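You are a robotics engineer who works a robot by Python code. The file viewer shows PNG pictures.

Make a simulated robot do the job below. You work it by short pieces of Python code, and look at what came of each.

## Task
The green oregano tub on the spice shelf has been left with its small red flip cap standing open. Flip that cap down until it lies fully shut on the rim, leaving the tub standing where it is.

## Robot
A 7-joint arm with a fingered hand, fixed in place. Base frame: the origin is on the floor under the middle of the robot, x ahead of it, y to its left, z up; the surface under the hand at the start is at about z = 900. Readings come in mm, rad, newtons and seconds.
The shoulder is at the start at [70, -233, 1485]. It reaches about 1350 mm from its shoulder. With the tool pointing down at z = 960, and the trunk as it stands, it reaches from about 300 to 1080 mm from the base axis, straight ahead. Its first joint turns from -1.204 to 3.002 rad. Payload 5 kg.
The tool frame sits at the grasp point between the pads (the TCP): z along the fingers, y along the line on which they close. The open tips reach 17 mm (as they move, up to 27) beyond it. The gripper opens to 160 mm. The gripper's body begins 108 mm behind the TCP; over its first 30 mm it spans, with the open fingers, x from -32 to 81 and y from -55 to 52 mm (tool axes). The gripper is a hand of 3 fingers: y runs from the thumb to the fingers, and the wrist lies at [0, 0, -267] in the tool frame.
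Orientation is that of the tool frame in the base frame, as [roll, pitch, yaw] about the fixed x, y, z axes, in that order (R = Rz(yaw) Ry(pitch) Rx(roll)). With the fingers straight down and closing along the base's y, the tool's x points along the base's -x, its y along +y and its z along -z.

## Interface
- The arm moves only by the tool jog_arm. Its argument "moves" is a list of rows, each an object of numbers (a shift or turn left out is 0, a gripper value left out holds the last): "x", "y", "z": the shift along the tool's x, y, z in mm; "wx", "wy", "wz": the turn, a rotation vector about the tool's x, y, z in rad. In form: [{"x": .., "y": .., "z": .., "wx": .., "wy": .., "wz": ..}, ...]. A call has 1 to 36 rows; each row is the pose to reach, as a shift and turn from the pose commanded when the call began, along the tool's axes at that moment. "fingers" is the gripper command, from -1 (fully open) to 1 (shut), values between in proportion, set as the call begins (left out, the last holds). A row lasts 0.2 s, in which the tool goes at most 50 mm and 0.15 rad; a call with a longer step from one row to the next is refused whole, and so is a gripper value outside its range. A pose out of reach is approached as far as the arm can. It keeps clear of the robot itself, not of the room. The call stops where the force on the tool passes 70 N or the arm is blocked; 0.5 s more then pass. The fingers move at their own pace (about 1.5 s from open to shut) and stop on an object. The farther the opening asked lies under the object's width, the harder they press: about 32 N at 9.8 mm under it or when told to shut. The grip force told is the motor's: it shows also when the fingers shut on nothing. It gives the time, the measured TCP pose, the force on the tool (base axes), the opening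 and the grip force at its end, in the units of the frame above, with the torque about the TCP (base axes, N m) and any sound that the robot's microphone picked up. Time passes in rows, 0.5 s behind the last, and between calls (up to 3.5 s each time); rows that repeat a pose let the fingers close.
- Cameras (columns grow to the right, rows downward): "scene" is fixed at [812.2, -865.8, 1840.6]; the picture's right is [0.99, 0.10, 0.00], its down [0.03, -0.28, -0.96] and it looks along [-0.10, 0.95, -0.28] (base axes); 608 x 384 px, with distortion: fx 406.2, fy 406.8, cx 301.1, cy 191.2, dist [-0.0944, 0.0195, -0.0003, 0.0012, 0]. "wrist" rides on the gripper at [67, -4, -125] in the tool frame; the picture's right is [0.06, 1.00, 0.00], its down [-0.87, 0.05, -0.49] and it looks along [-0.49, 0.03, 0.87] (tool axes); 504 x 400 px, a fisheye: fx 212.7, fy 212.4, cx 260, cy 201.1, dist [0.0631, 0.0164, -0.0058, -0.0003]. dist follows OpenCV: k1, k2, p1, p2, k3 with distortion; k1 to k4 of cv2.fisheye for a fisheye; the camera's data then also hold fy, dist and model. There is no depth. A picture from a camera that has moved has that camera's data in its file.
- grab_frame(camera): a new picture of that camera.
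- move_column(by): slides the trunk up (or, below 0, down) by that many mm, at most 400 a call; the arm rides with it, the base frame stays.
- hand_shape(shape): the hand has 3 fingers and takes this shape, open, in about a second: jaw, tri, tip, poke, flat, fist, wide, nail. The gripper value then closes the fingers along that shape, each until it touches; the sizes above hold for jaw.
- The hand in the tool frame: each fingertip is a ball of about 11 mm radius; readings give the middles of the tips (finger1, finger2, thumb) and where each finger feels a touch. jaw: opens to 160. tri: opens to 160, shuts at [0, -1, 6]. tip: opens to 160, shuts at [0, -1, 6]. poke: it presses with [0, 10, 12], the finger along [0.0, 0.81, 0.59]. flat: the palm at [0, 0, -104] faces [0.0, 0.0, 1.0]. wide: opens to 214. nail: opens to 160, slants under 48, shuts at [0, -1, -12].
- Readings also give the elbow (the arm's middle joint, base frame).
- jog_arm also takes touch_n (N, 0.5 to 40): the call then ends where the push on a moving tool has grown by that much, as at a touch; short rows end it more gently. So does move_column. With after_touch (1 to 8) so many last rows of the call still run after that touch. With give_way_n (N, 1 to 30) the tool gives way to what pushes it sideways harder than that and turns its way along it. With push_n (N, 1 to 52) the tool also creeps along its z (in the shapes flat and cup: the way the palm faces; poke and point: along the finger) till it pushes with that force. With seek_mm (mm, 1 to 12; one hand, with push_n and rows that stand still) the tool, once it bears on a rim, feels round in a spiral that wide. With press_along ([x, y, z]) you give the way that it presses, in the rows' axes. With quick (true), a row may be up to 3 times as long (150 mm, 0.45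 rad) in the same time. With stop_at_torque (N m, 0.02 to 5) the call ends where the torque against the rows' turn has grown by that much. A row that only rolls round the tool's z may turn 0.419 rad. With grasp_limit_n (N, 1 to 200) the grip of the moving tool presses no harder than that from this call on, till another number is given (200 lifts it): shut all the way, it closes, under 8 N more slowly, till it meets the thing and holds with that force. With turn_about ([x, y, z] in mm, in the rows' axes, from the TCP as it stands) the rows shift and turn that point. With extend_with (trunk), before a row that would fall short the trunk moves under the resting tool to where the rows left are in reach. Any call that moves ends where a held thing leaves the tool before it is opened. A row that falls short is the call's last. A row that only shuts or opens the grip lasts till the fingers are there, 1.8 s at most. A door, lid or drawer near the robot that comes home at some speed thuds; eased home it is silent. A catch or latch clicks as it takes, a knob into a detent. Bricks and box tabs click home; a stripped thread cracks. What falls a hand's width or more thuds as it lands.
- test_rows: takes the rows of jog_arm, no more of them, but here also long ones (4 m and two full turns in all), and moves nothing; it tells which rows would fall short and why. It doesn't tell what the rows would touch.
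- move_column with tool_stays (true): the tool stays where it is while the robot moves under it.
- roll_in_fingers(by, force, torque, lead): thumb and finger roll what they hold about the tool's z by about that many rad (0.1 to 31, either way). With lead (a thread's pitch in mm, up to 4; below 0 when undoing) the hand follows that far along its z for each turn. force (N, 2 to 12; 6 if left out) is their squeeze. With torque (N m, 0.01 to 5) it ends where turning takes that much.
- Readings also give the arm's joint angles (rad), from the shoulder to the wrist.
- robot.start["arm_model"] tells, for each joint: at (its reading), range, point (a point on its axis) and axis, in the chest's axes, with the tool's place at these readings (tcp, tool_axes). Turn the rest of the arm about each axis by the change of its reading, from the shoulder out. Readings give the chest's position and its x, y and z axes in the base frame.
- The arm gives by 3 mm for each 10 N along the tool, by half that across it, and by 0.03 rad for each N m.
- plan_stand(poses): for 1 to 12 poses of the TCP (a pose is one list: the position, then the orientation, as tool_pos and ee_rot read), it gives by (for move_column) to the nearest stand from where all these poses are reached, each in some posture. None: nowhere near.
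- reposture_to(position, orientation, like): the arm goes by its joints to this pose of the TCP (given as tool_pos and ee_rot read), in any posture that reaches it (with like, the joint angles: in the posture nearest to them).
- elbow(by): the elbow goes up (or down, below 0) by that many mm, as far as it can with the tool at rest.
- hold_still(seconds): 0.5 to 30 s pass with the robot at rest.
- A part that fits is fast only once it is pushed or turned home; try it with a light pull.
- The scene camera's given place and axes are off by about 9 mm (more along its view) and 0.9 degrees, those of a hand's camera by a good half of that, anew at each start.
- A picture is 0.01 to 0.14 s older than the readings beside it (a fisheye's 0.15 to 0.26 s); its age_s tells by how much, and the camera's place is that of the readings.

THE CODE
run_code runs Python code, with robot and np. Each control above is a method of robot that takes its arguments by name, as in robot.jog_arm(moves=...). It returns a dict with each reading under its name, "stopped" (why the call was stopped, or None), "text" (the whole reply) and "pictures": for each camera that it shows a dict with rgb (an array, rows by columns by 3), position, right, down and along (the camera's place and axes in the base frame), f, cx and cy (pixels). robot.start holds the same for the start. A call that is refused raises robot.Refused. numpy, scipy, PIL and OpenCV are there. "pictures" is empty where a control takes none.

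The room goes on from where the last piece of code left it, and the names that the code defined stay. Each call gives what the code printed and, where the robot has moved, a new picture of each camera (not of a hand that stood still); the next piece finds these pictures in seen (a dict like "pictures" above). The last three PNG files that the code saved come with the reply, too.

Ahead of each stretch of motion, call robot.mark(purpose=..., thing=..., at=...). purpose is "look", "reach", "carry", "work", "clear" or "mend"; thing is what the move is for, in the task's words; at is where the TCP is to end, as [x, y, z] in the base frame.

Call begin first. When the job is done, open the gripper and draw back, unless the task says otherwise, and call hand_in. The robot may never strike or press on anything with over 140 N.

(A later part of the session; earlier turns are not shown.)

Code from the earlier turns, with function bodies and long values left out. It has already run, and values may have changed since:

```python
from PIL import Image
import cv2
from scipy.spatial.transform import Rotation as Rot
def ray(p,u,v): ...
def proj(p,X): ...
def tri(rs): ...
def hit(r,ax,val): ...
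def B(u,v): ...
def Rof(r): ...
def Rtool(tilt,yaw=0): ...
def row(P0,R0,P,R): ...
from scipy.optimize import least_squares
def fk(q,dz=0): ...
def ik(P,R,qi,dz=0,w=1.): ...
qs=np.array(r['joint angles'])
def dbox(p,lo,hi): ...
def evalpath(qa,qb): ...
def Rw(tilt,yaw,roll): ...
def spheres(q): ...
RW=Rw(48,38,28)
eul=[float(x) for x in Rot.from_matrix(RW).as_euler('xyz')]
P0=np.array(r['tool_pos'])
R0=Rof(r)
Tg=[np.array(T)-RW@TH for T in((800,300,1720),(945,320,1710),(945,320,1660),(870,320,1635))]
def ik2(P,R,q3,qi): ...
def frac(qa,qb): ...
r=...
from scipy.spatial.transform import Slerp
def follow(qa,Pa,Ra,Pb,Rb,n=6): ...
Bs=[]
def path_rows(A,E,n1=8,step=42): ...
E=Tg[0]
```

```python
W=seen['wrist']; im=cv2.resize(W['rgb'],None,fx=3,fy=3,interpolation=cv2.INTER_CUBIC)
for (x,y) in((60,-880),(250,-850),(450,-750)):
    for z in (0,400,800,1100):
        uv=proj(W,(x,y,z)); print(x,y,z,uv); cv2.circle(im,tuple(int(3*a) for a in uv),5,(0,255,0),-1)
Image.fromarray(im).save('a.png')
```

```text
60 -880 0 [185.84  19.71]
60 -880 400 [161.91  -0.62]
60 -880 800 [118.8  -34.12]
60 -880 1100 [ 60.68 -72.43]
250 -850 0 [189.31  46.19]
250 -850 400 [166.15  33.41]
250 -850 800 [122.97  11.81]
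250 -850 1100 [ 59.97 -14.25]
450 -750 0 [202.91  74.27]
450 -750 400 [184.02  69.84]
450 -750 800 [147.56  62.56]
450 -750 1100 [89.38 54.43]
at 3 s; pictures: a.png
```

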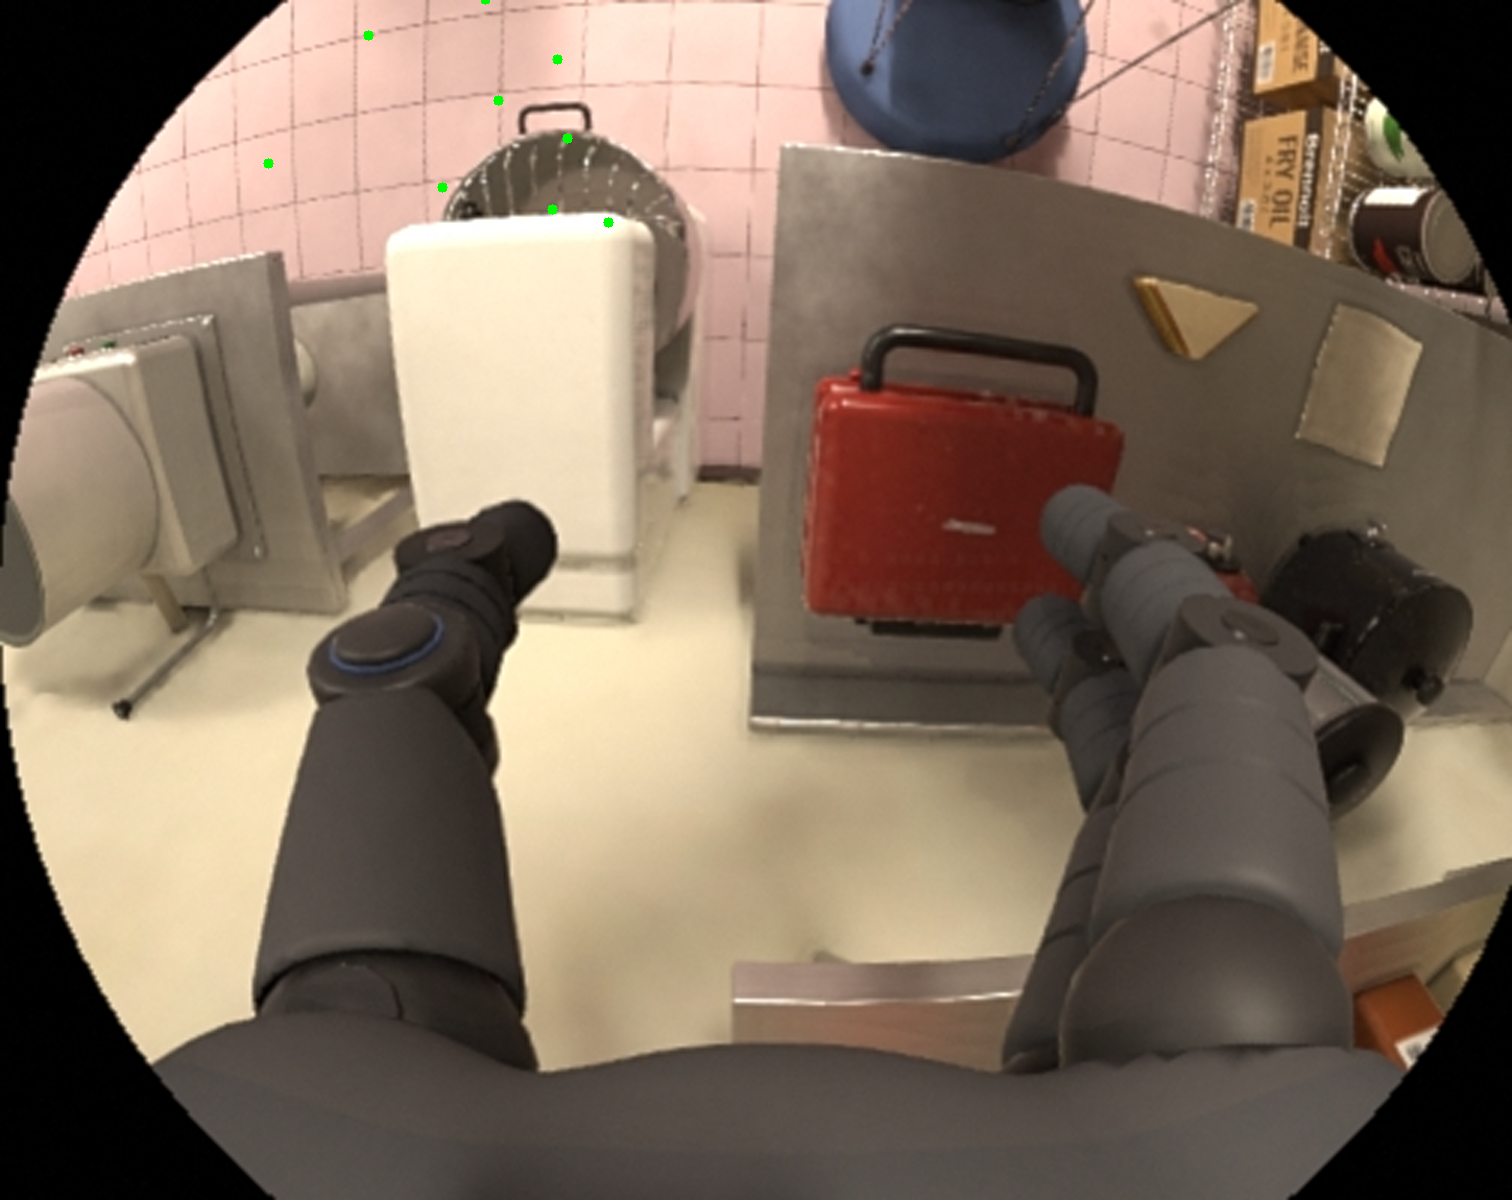

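```python
def go(r,pts,**kw):
    P0=np.array(r['tool_pos']);R0=Rof(r)
    return robot.jog_arm(moves=[row(P0,R0,p,R) for p,R in pts],**kw)
A=np.array([560,-345,1485.])
sl=Slerp([0,1],Rot.from_matrix([R0,RW])); print(Rot.from_matrix(R0.T@RW).magnitude())
ts=np.cumsum([.5,1,1,1,1,1,1,.6]);ts/=ts[-1]
robot.mark(purpose="reach",thing="red flip cap of the oregano tub",at=[float(a) for a in A])
r=go(r,[(P0+(A-P0)*t,sl(min(t,1)).as_matrix()) for t in ts],fingers=-1); print(r['text'])
qa=np.array(r['joint angles'])
for P in [(600,160,1660),(640,240,1680),(670,280,1700),(700,300,1700)]:
    for q1 in (2.35,2.5):
        q,e=ik2(np.array(P),RW,q1,np.array([q1,0.5,-1.5,2.2,-1.1,0.1,1.7])); print(P,q,evalpath(qa,q),round(frac(qa,q)))
```

```text
0.8542458688434114
t: 5.7
tool_pos: [559.7, -347.0, 1486.3]
ee_rot: [2.659, 0.712, 3.133]
force: [-0.7, -0.5, 0.6]
ft_torque: [0.0, 0.01, 0.03]
gripper_width: 160.2
finger_force: 0.1
shape: jaw
fingertips: [[15.3, 90.7, 7.1], [-14.6, 89.7, 6.5], [0.3, -92.3, 4.9]]
joint angles: [0.108, 1.627, 0.606, 2.44, -1.152, 0.311, 0.97]
elbow: [96.3, -793.9, 1537.8]
joints allow a turn about the tool's z of: [1.92, -3.84]
trunk travel left (down, up): [-875.0, 65.0]
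chest position: [2.8, -7.8, 1482.3]
chest axes: [[1.0, 0.0, -0.0018], [0.0001, 1.0, 0.006], [0.0018, -0.006, 1.0]]
(600, 160, 1660) [ 2.35  0.42 -1.4   2.11 -1.24  0.08  1.75] [ 111.47   77.14 1976.1  1493.11  573.36] 107
(600, 160, 1660) [ 2.5   0.43 -1.58  2.12 -1.06  0.12  1.78] [ 119.99   69.96 1986.91 1493.11  573.24] 89
(640, 240, 1680) [ 2.35  0.27 -1.44  1.92 -1.21  0.06  1.69] [  82.09  104.23 1997.5  1493.11  684.45] 138
(640, 240, 1680) [ 2.5   0.28 -1.63  1.94 -1.02  0.13  1.74] [  95.43   92.36 2005.19 1493.11  680.56] 116
(670, 280, 1700) [ 2.35  0.2  -1.46  1.78 -1.2   0.07  1.63] [  65.43  121.48 2016.92 1493.11  748.84] 159
(670, 280, 1700) [ 2.5   0.21 -1.65  1.8  -1.    0.16  1.69] [  80.54  105.45 2010.65 1493.11  740.19] 133
(700, 300, 1700) [ 2.35  0.16 -1.51  1.7  -1.16  0.08  1.58] [  52.31  128.   2016.62 1493.11  779.27] 165
(700, 300, 1700) [ 2.5   0.16 -1.7   1.73 -0.96  0.17  1.66] [  68.93  109.03 2011.74 1493.11  772.28] 138
at 6 s; pictures: scene, wrist
```

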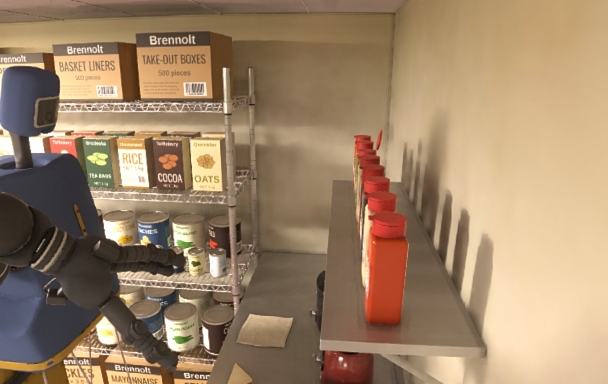

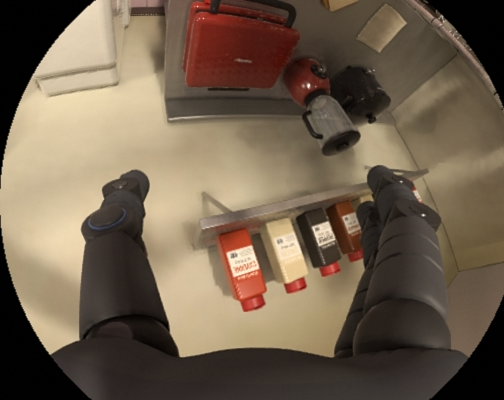

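```python
Wa=seen['wrist']
P=(640,240,1680)
q,e=ik2(np.array(P),RW,2.45,np.array([2.45,0.5,-1.5,2.2,-1.1,0.1,1.7]))
robot.mark(purpose="reach",thing="red flip cap of the oregano tub",at=list(P))
r=robot.reposture_to(position=list(P),orientation=eul,like=[float(x) for x in q]); print(r['text'])
```

```text
t: 17.2
tool_pos: [639.7, 240.7, 1680.1]
ee_rot: [2.656, 0.715, 3.13]
force: [-0.4, -0.8, 0.7]
ft_torque: [0.02, 0.01, -0.02]
gripper_width: 160.2
finger_force: 0.0
shape: jaw
fingertips: [[15.3, 90.7, 7.1], [-14.6, 89.7, 6.5], [0.3, -92.3, 4.9]]
joint angles: [2.414, 0.272, -1.506, 1.927, -1.143, 0.087, 1.719]
elbow: [437.9, -347.2, 1898.6]
trunk travel left (down, up): [-875.0, 65.0]
chest position: [6.3, -2.3, 1484.7]
chest axes: [[1.0, 0.0, -0.0035], [0.0, 1.0, 0.0019], [0.0035, -0.0019, 1.0]]
at 17 s; pictures: scene, wrist
```

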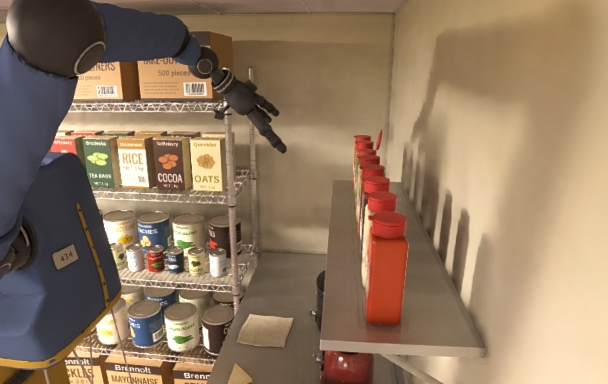

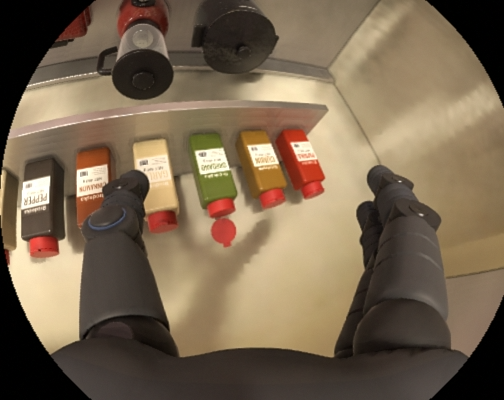

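```python
Wb=seen['wrist'];Sb=seen['scene']
def avg(cam,n=6):
    ps=[robot.grab_frame(camera=cam)['pictures'][cam] for i in range(n)]
    p=dict(ps[-1]); p['rgb']=np.mean([a['rgb'] for a in ps],0).astype(np.uint8); return p
def crop(p,u0,v0,u1,v1,k,name,marks=()):
    im=cv2.resize(p['rgb'][v0:v1,u0:u1],None,fx=k,fy=k,interpolation=cv2.INTER_CUBIC)
    for X in marks:
        uv=proj(p,X); cv2.circle(im,(int((uv[0]-u0+.5)*k),int((uv[1]-v0+.5)*k)),2,(0,255,255),-1)
    Image.fromarray(im).save(name)
Wb=avg('wrist');Sb=avg('scene')
crop(Wb,180,170,280,260,12,'a.png'); crop(Sb,345,120,395,170,20,'b.png')
TT=np.array(r['tool_pos'])+Rof(r)@np.array(r['fingertips'][2]); print(TT)
crop(Sb,240,100,300,160,15,'c.png',[TT])
```

```text
[ 669.64  161.   1644.1 ]
at 17 s; pictures: a.png, b.png, c.png
```

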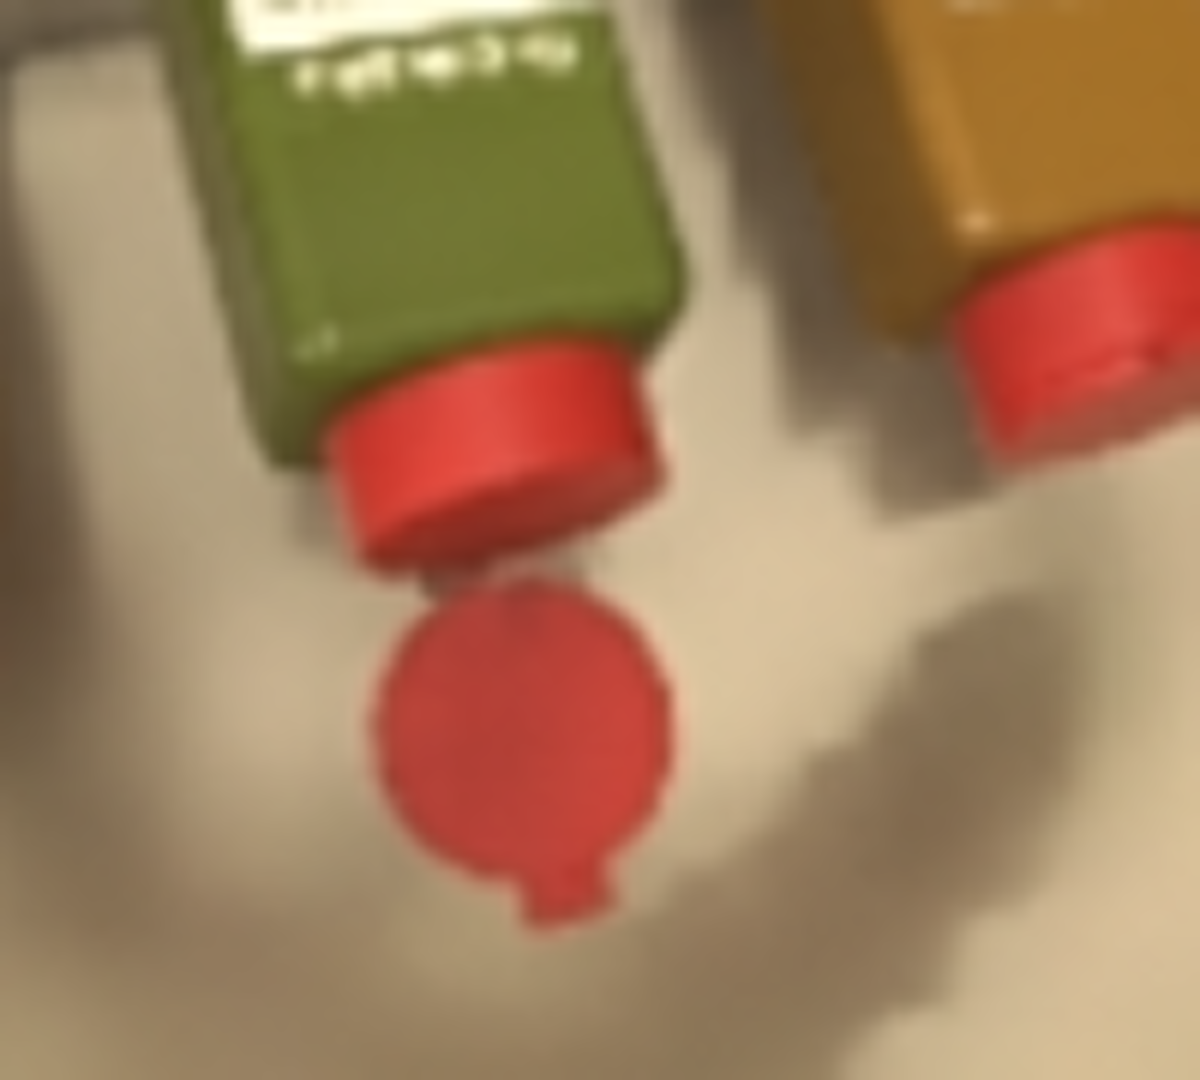

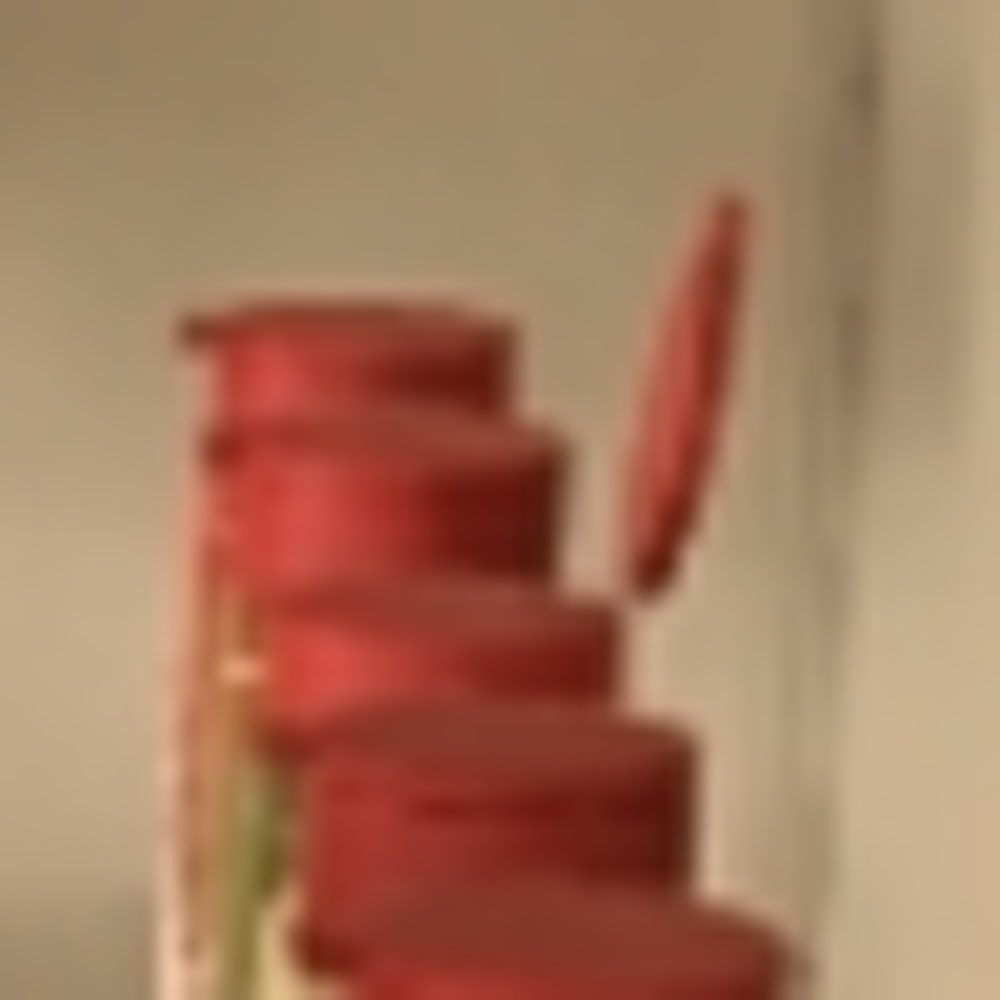

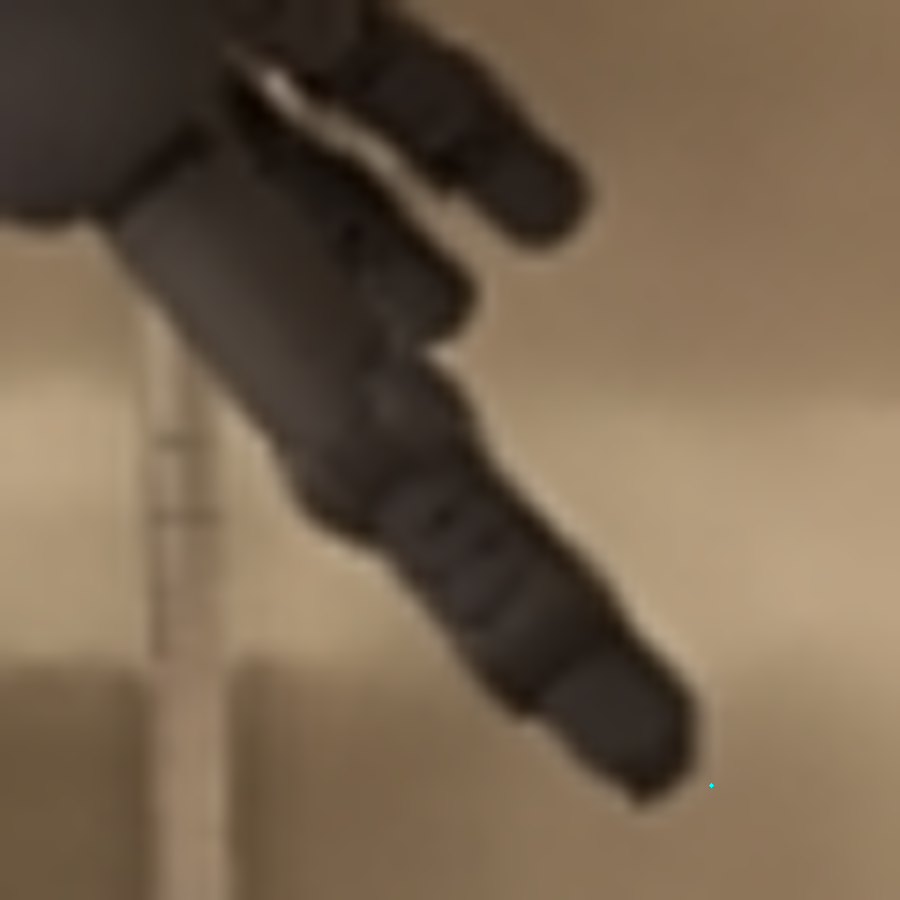

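```python
tips=[np.array(r['tool_pos'])+Rof(r)@np.array(f) for f in r['fingertips']]
for t,uv in zip(tips,((420,292),(538,197),(634,737))):
    print(proj(Sb,t),(240+uv[0]/15-.5,100+uv[1]/15-.5))
off=np.array([5.0,3.2])
def sc(u,v): return ray(Sb,345+u/20-.5+off[0],120+v/20-.5+off[1])
def wr(u,v): return ray(Wb,180+u/12-.5,170+v/12-.5)
for n,a,b in(('tab',(732,190),(572,922)),('disc',(682,425),(523,730)),('bottom',(645,603),(500,577)),('rim c',(440,617),(512,522))):
    print(n,*tri([sc(*a),wr(*b)]))
print('diam',np.linalg.norm(hit(wr(372,735),0,930)-hit(wr(676,728),0,930)))
crop(Wb,90,150,190,250,9,'a.png',tips); crop(Wb,340,150,440,250,9,'b.png',tips)
```

```text
[272.8  123.45] (267.5, 118.96666666666667)
[280.17 116.87] (275.3666666666667, 112.63333333333333)
[286.93 151.89] (281.76666666666665, 148.63333333333333)
tab [ 932.28  279.96 1679.6 ] [np.float64(3.1370441606295643), np.float64(3.137044160629194)]
disc [ 926.89  279.87 1646.77] [np.float64(2.8169979570994994), np.float64(2.8169979571000874)]
bottom [ 923.17  282.42 1621.05] [np.float64(2.620599973479391), np.float64(2.6205999734787717)]
rim c [ 894.25  279.28 1619.41] [np.float64(2.19591580628615), np.float64(2.1959158062861626)]
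diam 52.03740237764834
at 17 s; pictures: a.png, b.png
```

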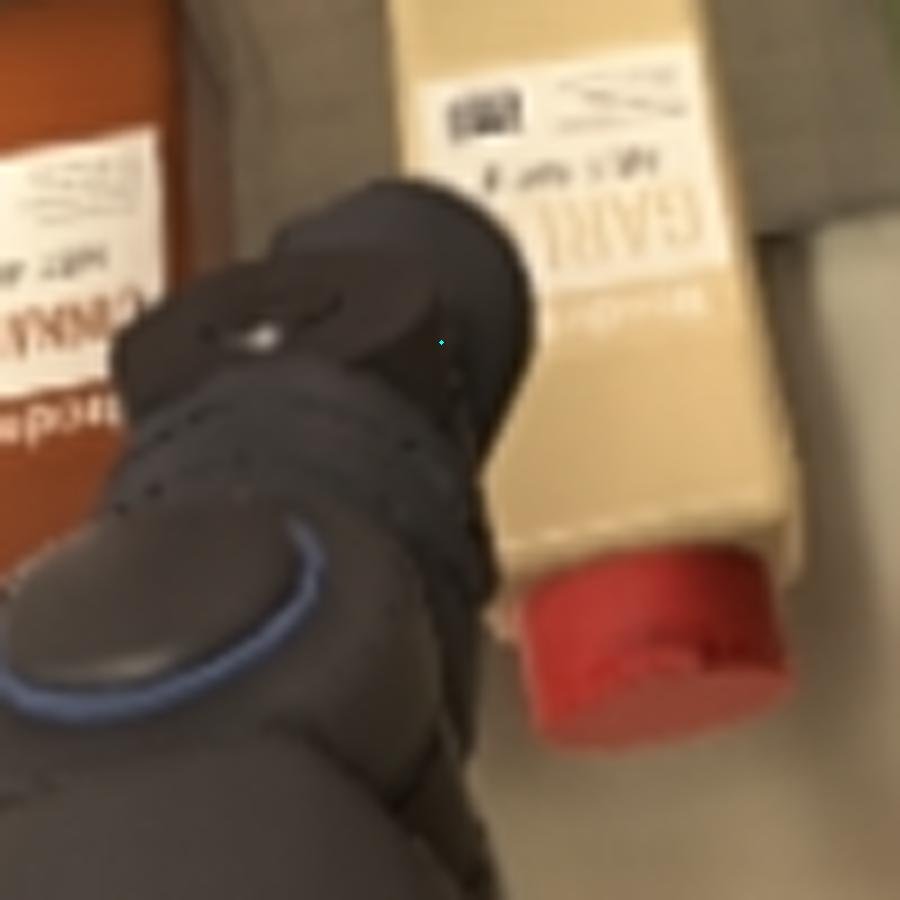

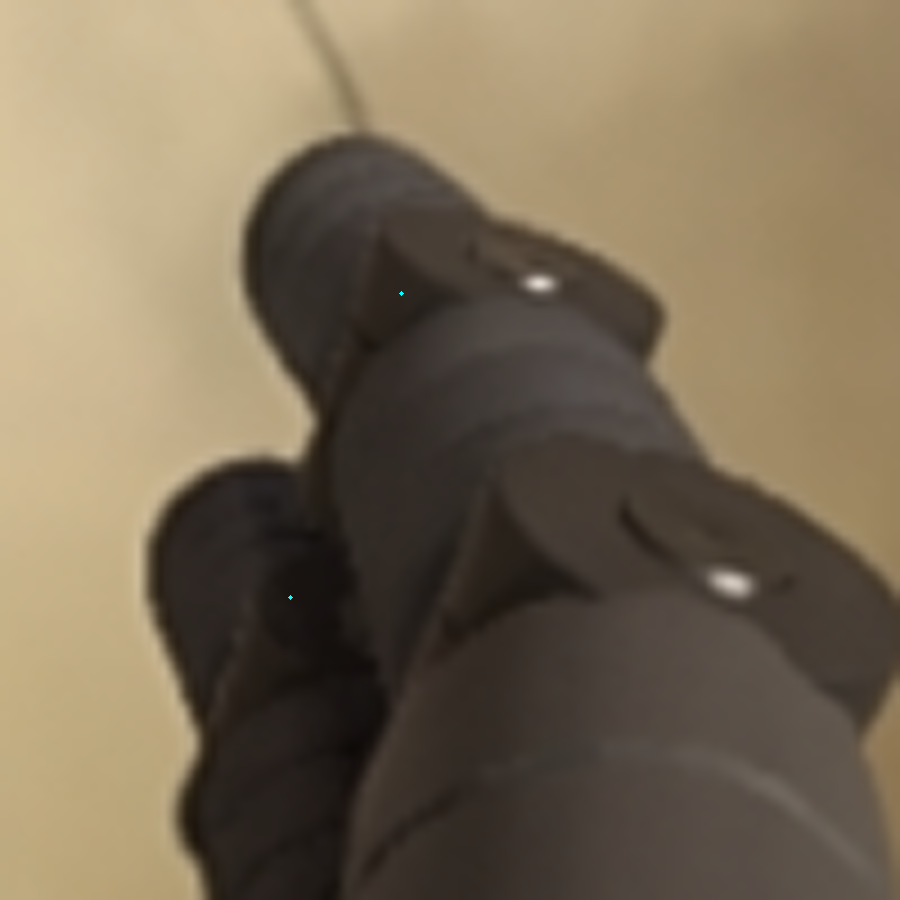

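```python
TH=np.array([0.3,-92.3,5.0])
def thumb(r): return np.array(r['tool_pos'])+Rof(r)@np.array(r['fingertips'][2])
T0=thumb(r); T1=np.array([760,250,1735.]); T2=np.array([850,283,1735.]); T3=np.array([946,283,1708.])
w=np.cumsum([.5,.9,1,1,1,1,1,1,.8,.5]); w/=w[-1]
pts=[(1-t)**3*T0+3*t*(1-t)**2*T1+3*t*t*(1-t)*T2+t**3*T3 for t in w]
print(np.array(pts))
robot.mark(purpose="reach",thing="red flip cap of the oregano tub",at=[float(a) for a in T3-RW@TH])
r=go(r,[(p-RW@TH,RW) for p in pts],fingers=-1); print(r['text'],thumb(r))
Wc=avg('wrist');Sc=avg('scene')
crop(Wc,60,100,220,260,7,'a.png',[thumb(r),(932,283,1680),(894,282,1619)]); crop(Sc,335,95,415,175,13,'b.png')
```

```text
[[ 685.21  175.8  1658.89]
 [ 713.26  199.71 1681.19]
 [ 744.47  222.35 1699.92]
 [ 775.79  241.06 1712.84]
 [ 807.28  256.04 1720.53]
 [ 839.    267.5  1723.58]
 [ 871.    275.66 1722.57]
 [ 903.35  280.71 1718.08]
 [ 929.51  282.67 1712.38]
 [ 946.    283.   1708.  ]]
t: 20.2
tool_pos: [917.8, 362.2, 1741.5]
ee_rot: [2.667, 0.715, 3.137]
force: [-1.0, 0.4, 0.0]
ft_torque: [0.02, 0.02, -0.01]
gripper_width: 160.2
finger_force: 0.1
shape: jaw
fingertips: [[15.3, 90.7, 7.1], [-14.6, 89.7, 6.5], [0.3, -92.3, 4.9]]
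joint angles: [2.314, -0.08, -1.707, 1.033, -1.025, 0.281, 1.203]
elbow: [482.3, -149.0, 1857.6]
joints allow a turn about the tool's z of: [2.094, -2.967]
trunk travel left (down, up): [-875.0, 65.0]
chest position: [6.1, -0.7, 1483.3]
chest axes: [[1.0, 0.0, -0.0048], [0.0, 1.0, 0.0006], [0.0048, -0.0006, 1.0]] [ 947.72  282.2  1706.16]
at 20 s; pictures: scene, wrist, a.png, b.png
```

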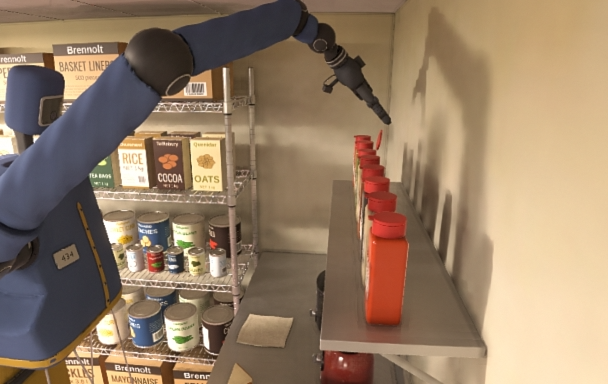

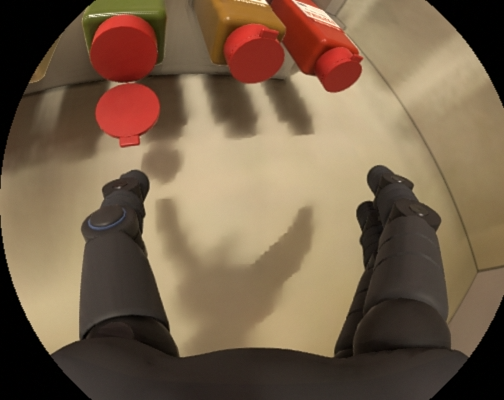

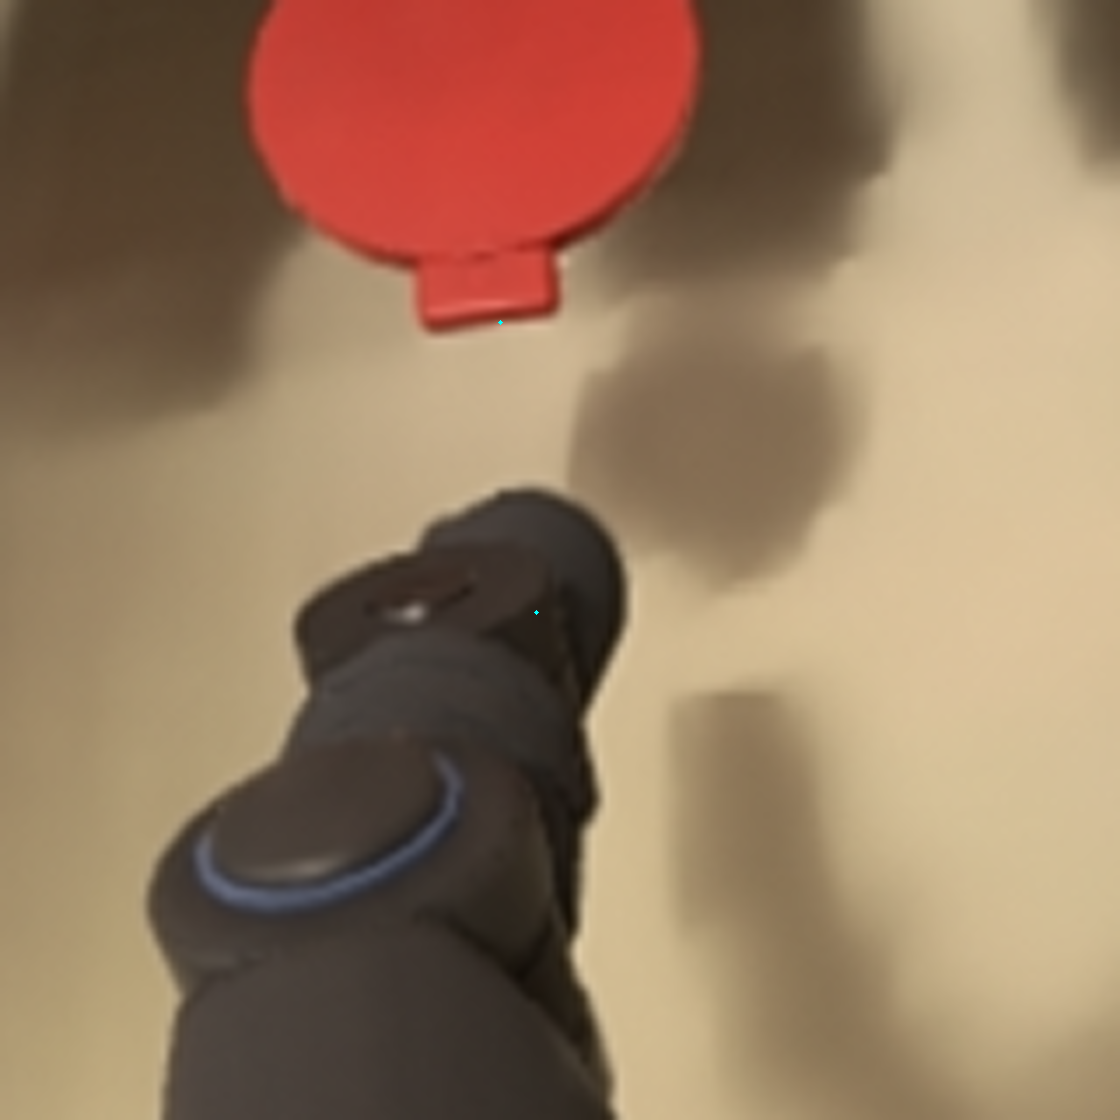

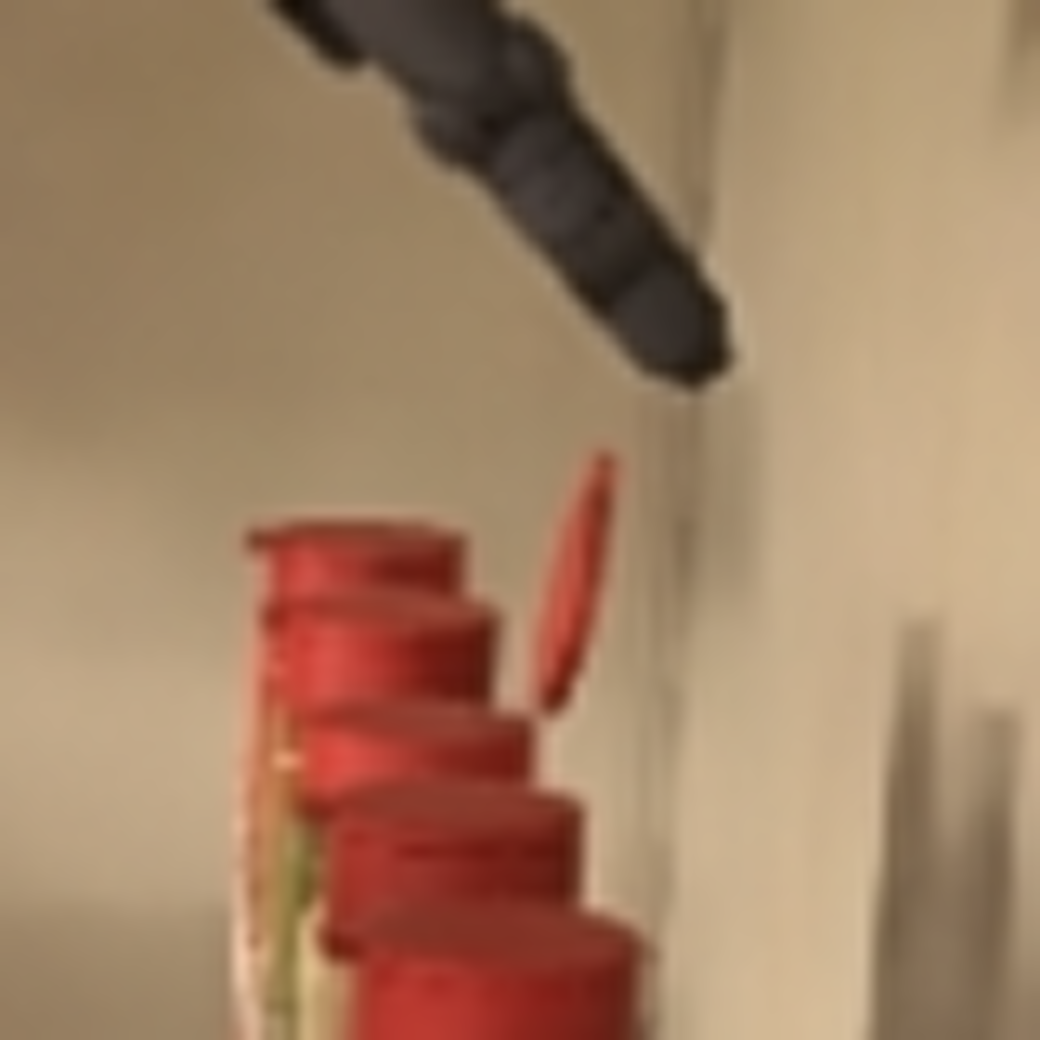

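```python
def corr(p,mode):
    p=dict(p)
    if mode=='rot':
        Rc=Rot.from_rotvec(p['down']*(3.3/212)-p['right']*(3.2/212)).as_matrix()
        for k in('right','down','along'): p[k]=Rc@p[k]
    else: p['position']=p['position']+2.7*p['right']+2.6*p['down']
    return p
circ=lambda c,rad=26:[np.array(c)+rad*np.array([np.cos(a),np.sin(a),0]) for a in np.linspace(0,6.28,24)]
crop(corr(Wc,'rot'),70,0,190,155,8,'a.png',circ((894,282,1619)))
for m in('rot','tr'):
    Wc2=corr(Wc,m);Wb2=corr(Wb,m)
    print(m,proj(Wc2,thumb(r)))
    wb=lambda u,v: ray(Wb2,180+u/12-.5,170+v/12-.5)
    print(' tab',*tri([ray(Wc2,60+491/7-.5,100+318/7-.5),wb(572,922),sc(732,190)]))
    print(' disc',*tri([ray(Wc2,127.3,110),wb(523,730),sc(682,425)]))
    print(' rim',*tri([ray(Wc2,123.5,48),wb(512,522),sc(440,617)]))
```

```text
rot [132.58 184.07]
 tab [ 932.64  284.33 1682.93] [np.float64(0.7375645421172718), np.float64(1.3495556614126616), np.float64(0.8070145744660282)]
 disc [ 928.39  284.34 1650.52] [np.float64(0.9191081007298356), np.float64(1.010046121168888), np.float64(1.7982249577882758)]
 rim [ 894.46  284.13 1622.14] [np.float64(1.594258284122479), np.float64(2.3390742989435207), np.float64(1.5455277711733395)]
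tr [133.23 183.62]
 tab [ 933.2   282.86 1681.09] [np.float64(0.960384883331285), np.float64(1.851844968911405), np.float64(1.3295732089976844)]
 disc [ 928.54  282.58 1648.52] [np.float64(1.6180473135873594), np.float64(1.7940290538049508), np.float64(1.185199544487597)]
 rim [ 894.06  282.38 1620.22] [np.float64(2.009205771739195), np.float64(1.436176295193019), np.float64(1.1551183055250804)]
at 20 s; pictures: a.png
```

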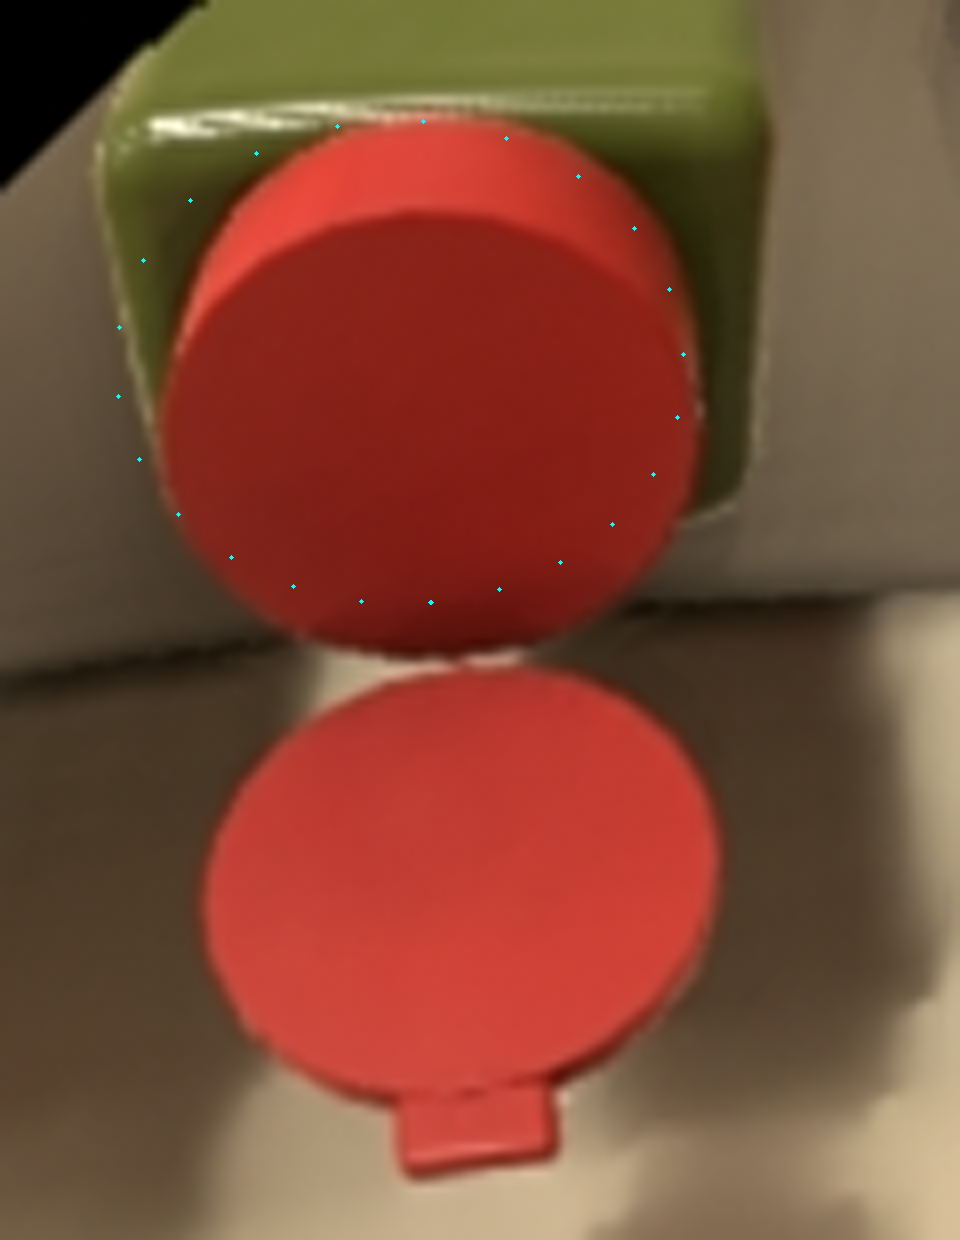

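```python
edge=[(430,211),(300,238),(215,300),(163,420),(185,530),(260,610),(350,648),(440,657),(550,638),(640,580),(690,490),(697,420),(660,320),(560,240)]
for m in('rot','tr'):
    Wc2=corr(Wc,m);Wb2=corr(Wb,m)
    for z in (1617,1620,1623,1626):
        Pp=np.array([hit(ray(Wc2,70+u/8-.5,v/8-.5),2,z) for u,v in edge])
        o=least_squares(lambda c:np.hypot(Pp[:,0]-c[0],Pp[:,1]-c[1])-c[2],[894,282,26])
        c=np.r_[o.x[:2],z]
        print(m,z,o.x,round(o.fun.std(),2),'miss wb',np.linalg.norm(np.cross(c-Wb2['position'],ray(Wb2,180+512/12-.5,170+522/12-.5)[1])).round(1),'scene',hit(sc(440,617),1,c[1]))
```

```text
rot 1617 [903.43 283.85  25.85] 0.16 miss wb 5.7 scene [ 895.02  283.85 1620.72]
rot 1620 [901.45 284.18  25.37] 0.16 miss wb 3.1 scene [ 895.04  284.18 1620.66]
rot 1623 [899.47 284.5   24.89] 0.16 miss wb 0.6 scene [ 895.06  284.5  1620.6 ]
rot 1626 [897.49 284.82  24.41] 0.16 miss wb 2.2 scene [ 895.08  284.82 1620.54]
tr 1617 [901.62 282.78  25.99] 0.17 miss wb 1.4 scene [ 894.94  282.78 1620.93]
tr 1620 [899.71 283.15  25.52] 0.17 miss wb 1.3 scene [ 894.96  283.15 1620.86]
tr 1623 [897.8  283.52  25.05] 0.17 miss wb 3.9 scene [ 894.99  283.52 1620.79]
tr 1626 [895.89 283.9   24.58] 0.16 miss wb 6.5 scene [ 895.02  283.9  1620.72]
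at 20 s; pictures: none, as the robot has not moved
```

```python
H=np.array([923.5,1622.])
def tabpt(th,s_,y=286):
    t=np.radians(th); c=H+60.5*np.array([-np.cos(t),np.sin(t)])+12*np.array([.74,.65])+s_*np.array([.65,-.74])
    return np.array([c[0],y,c[1]])
pts=[np.array([955,284,1701.]),np.array([963,285,1691.]),np.array([966,286,1681.]),tabpt(110,19),tabpt(105,18),tabpt(100,17),tabpt(95,16),tabpt(90,15),tabpt(85,14.5),tabpt(80,14),tabpt(75,14)]
print(np.array(pts))
robot.mark(purpose="work",thing="red flip cap of the oregano tub",at=[float(a) for a in pts[-1]-RW@TH])
r=go(r,[(p-RW@TH,RW) for p in pts],touch_n=5); print(r['text'],thumb(r))
Wd=avg('wrist',3);Sd=avg('scene')
crop(Sd,335,95,415,175,13,'b.png'); crop(Wd,50,20,250,240,5,'a.png')
```

```text
[[ 955.    284.   1701.  ]
 [ 963.    285.   1691.  ]
 [ 966.    286.   1681.  ]
 [ 965.42  286.   1672.59]
 [ 959.74  286.   1674.92]
 [ 953.94  286.   1676.8 ]
 [ 948.05  286.   1678.23]
 [ 942.13  286.   1679.2 ]
 [ 936.53  286.   1679.34]
 [ 930.97  286.   1679.02]
 [ 925.82  286.   1677.88]]
t: 23.9
tool_pos: [894.8, 364.3, 1715.7]
ee_rot: [2.667, 0.715, 3.137]
force: [0.3, 0.3, -0.5]
ft_torque: [0.02, -0.04, -0.01]
gripper_width: 160.2
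finger_force: 0.0
shape: jaw
fingertips: [[15.3, 90.7, 7.1], [-14.6, 89.7, 6.5], [0.3, -92.3, 4.9]]
joint angles: [2.304, -0.045, -1.696, 1.157, -1.011, 0.218, 1.272]
elbow: [488.3, -170.6, 1856.8]
joints allow a turn about the tool's z of: [1.92, -3.316]
trunk travel left (down, up): [-875.0, 65.0]
chest position: [7.0, -1.3, 1486.0]
chest axes: [[1.0, 0.0, -0.0046], [0.0, 1.0, 0.0008], [0.0046, -0.0008, 1.0]] [ 924.72  284.3  1680.36]
at 24 s; pictures: scene, wrist, b.png, a.png
```

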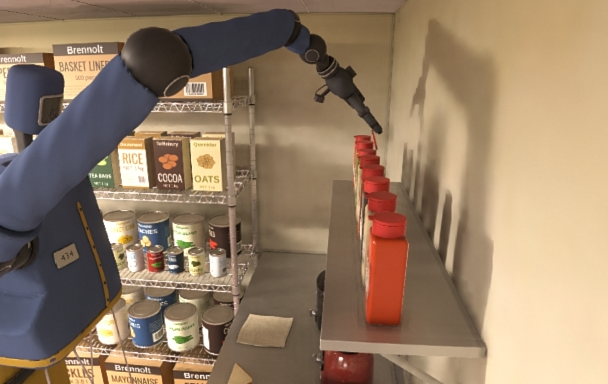

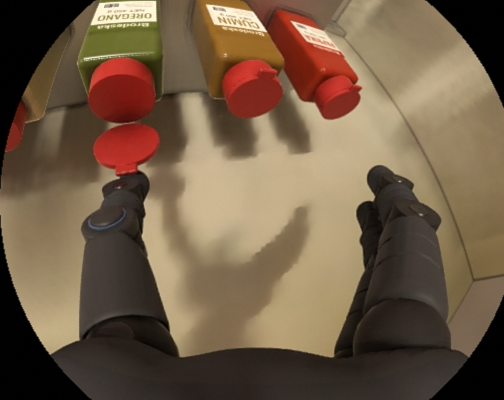

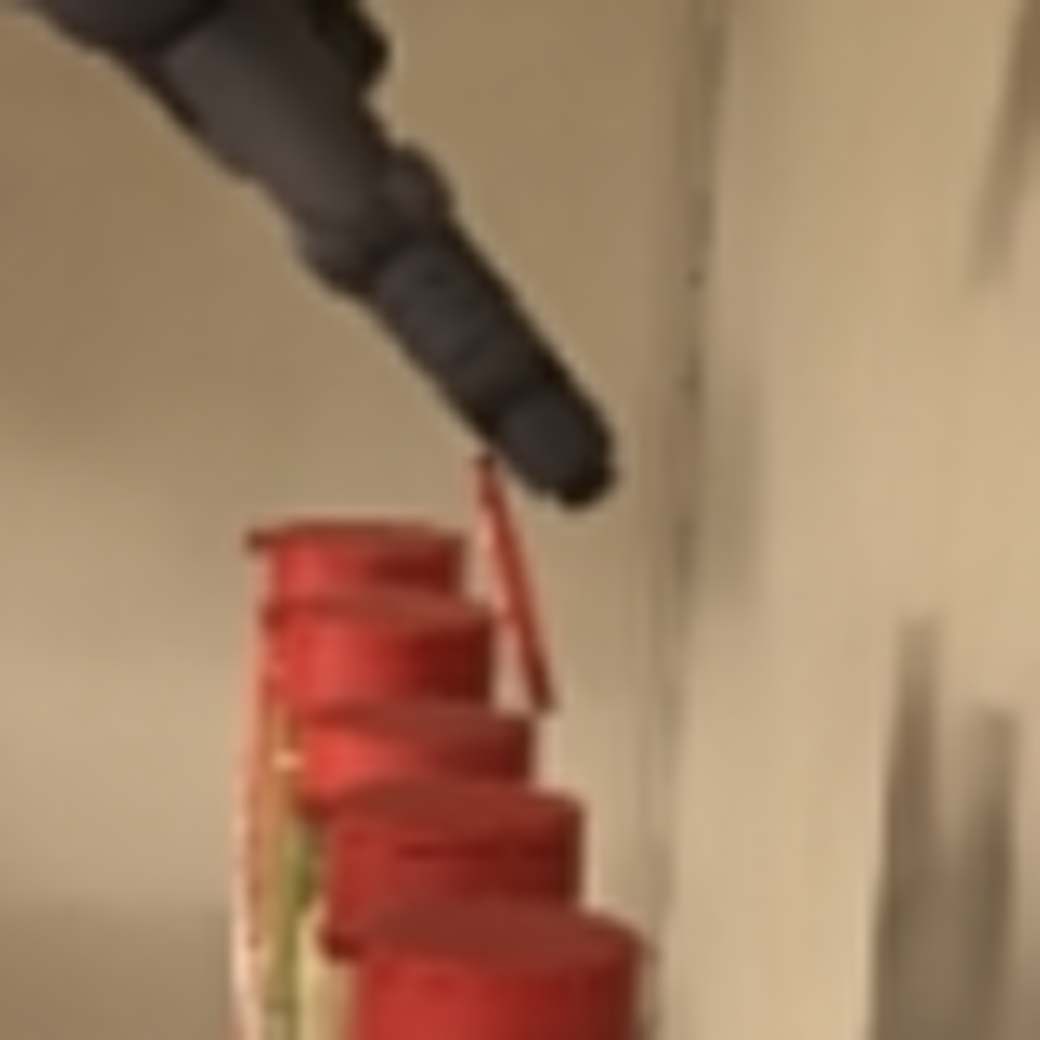

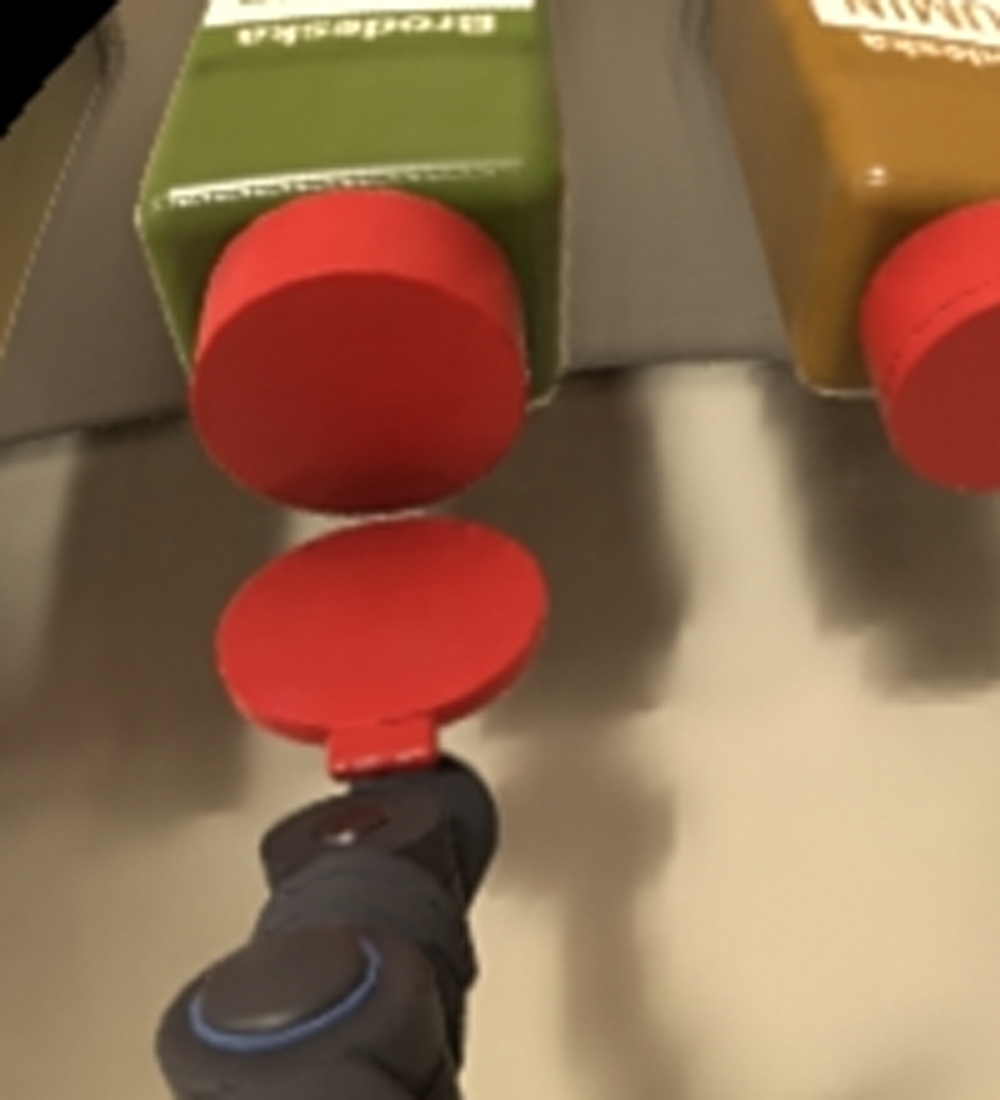

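```python
def facept(th,rho,y=284.5):
    t=np.radians(th); c=H+rho*np.array([-np.cos(t),np.sin(t)])+15*np.array([np.sin(t),np.cos(t)])
    return np.array([c[0],y,c[1]])
pts=[tabpt(70,14,285),tabpt(63,14.5,285),tabpt(56,15,285),tabpt(49,16,285),facept(42,43.5),facept(35,43),facept(28,42.5),facept(21,42),facept(15,41.5),facept(10,41)]
pts+=[np.array([884.5,284.5,z]) for z in (1642,1640.5,1639.3,1638.2,1637.2,1636.2,1635.2,1634.2,1633.2,1632.2,1631.2,1630.2)]
print(np.array(pts))
Rn=Rof(r)
robot.mark(purpose="work",thing="red flip cap of the oregano tub",at=[float(a) for a in np.array([884.5,284.5,1636])-Rn@TH])
r=go(r,[(p-Rn@TH,Rn) for p in pts],touch_n=7); print(r['text'],thumb(r))
We=avg('wrist',3);Se=avg('scene')
crop(Se,335,115,405,185,15,'b.png'); crop(We,60,100,220,260,7,'a.png')
```

```text
[[ 920.79  285.   1676.29]
 [ 914.34  285.   1672.98]
 [ 908.3   285.   1668.86]
 [ 903.09  285.   1663.62]
 [ 901.21  284.5  1662.25]
 [ 896.88  284.5  1658.95]
 [ 893.02  284.5  1655.2 ]
 [ 889.67  284.5  1651.06]
 [ 887.3   284.5  1647.23]
 [ 885.73  284.5  1643.89]
 [ 884.5   284.5  1642.  ]
 [ 884.5   284.5  1640.5 ]
 [ 884.5   284.5  1639.3 ]
 [ 884.5   284.5  1638.2 ]
 [ 884.5   284.5  1637.2 ]
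 [ 884.5   284.5  1636.2 ]
 [ 884.5   284.5  1635.2 ]
 [ 884.5   284.5  1634.2 ]
 [ 884.5   284.5  1633.2 ]
 [ 884.5   284.5  1632.2 ]
 [ 884.5   284.5  1631.2 ]
 [ 884.5   284.5  1630.2 ]]
t: 28.3
tool_pos: [855.5, 365.5, 1674.2]
ee_rot: [2.671, 0.721, -3.141]
force: [-0.1, 0.3, 0.8]
ft_torque: [-0.06, 0.01, 0.04]
gripper_width: 160.2
finger_force: 0.1
shape: jaw
fingertips: [[15.3, 90.7, 7.1], [-14.6, 89.7, 6.5], [0.3, -92.3, 4.9]]
touch: [-, -, [7.4, -103.6, 14.7]]
joint angles: [2.29, -0.002, -1.672, 1.33, -1.012, 0.122, 1.365]
elbow: [494.7, -196.3, 1851.1]
joints allow a turn about the tool's z of: [1.92, -3.84]
trunk travel left (down, up): [-875.0, 65.0]
chest position: [6.1, -1.5, 1485.5]
chest axes: [[1.0, 0.0, -0.0046], [0.0, 1.0, 0.0009], [0.0046, -0.0009, 1.0]]
heard: thud
stopped in row 17: the force on the tool changed by as much as was asked; the commanded pose now lies on the row's line, as far along as the tool got [ 885.83  285.47 1639.29]
at 28 s; pictures: scene, wrist, b.png, a.png
```

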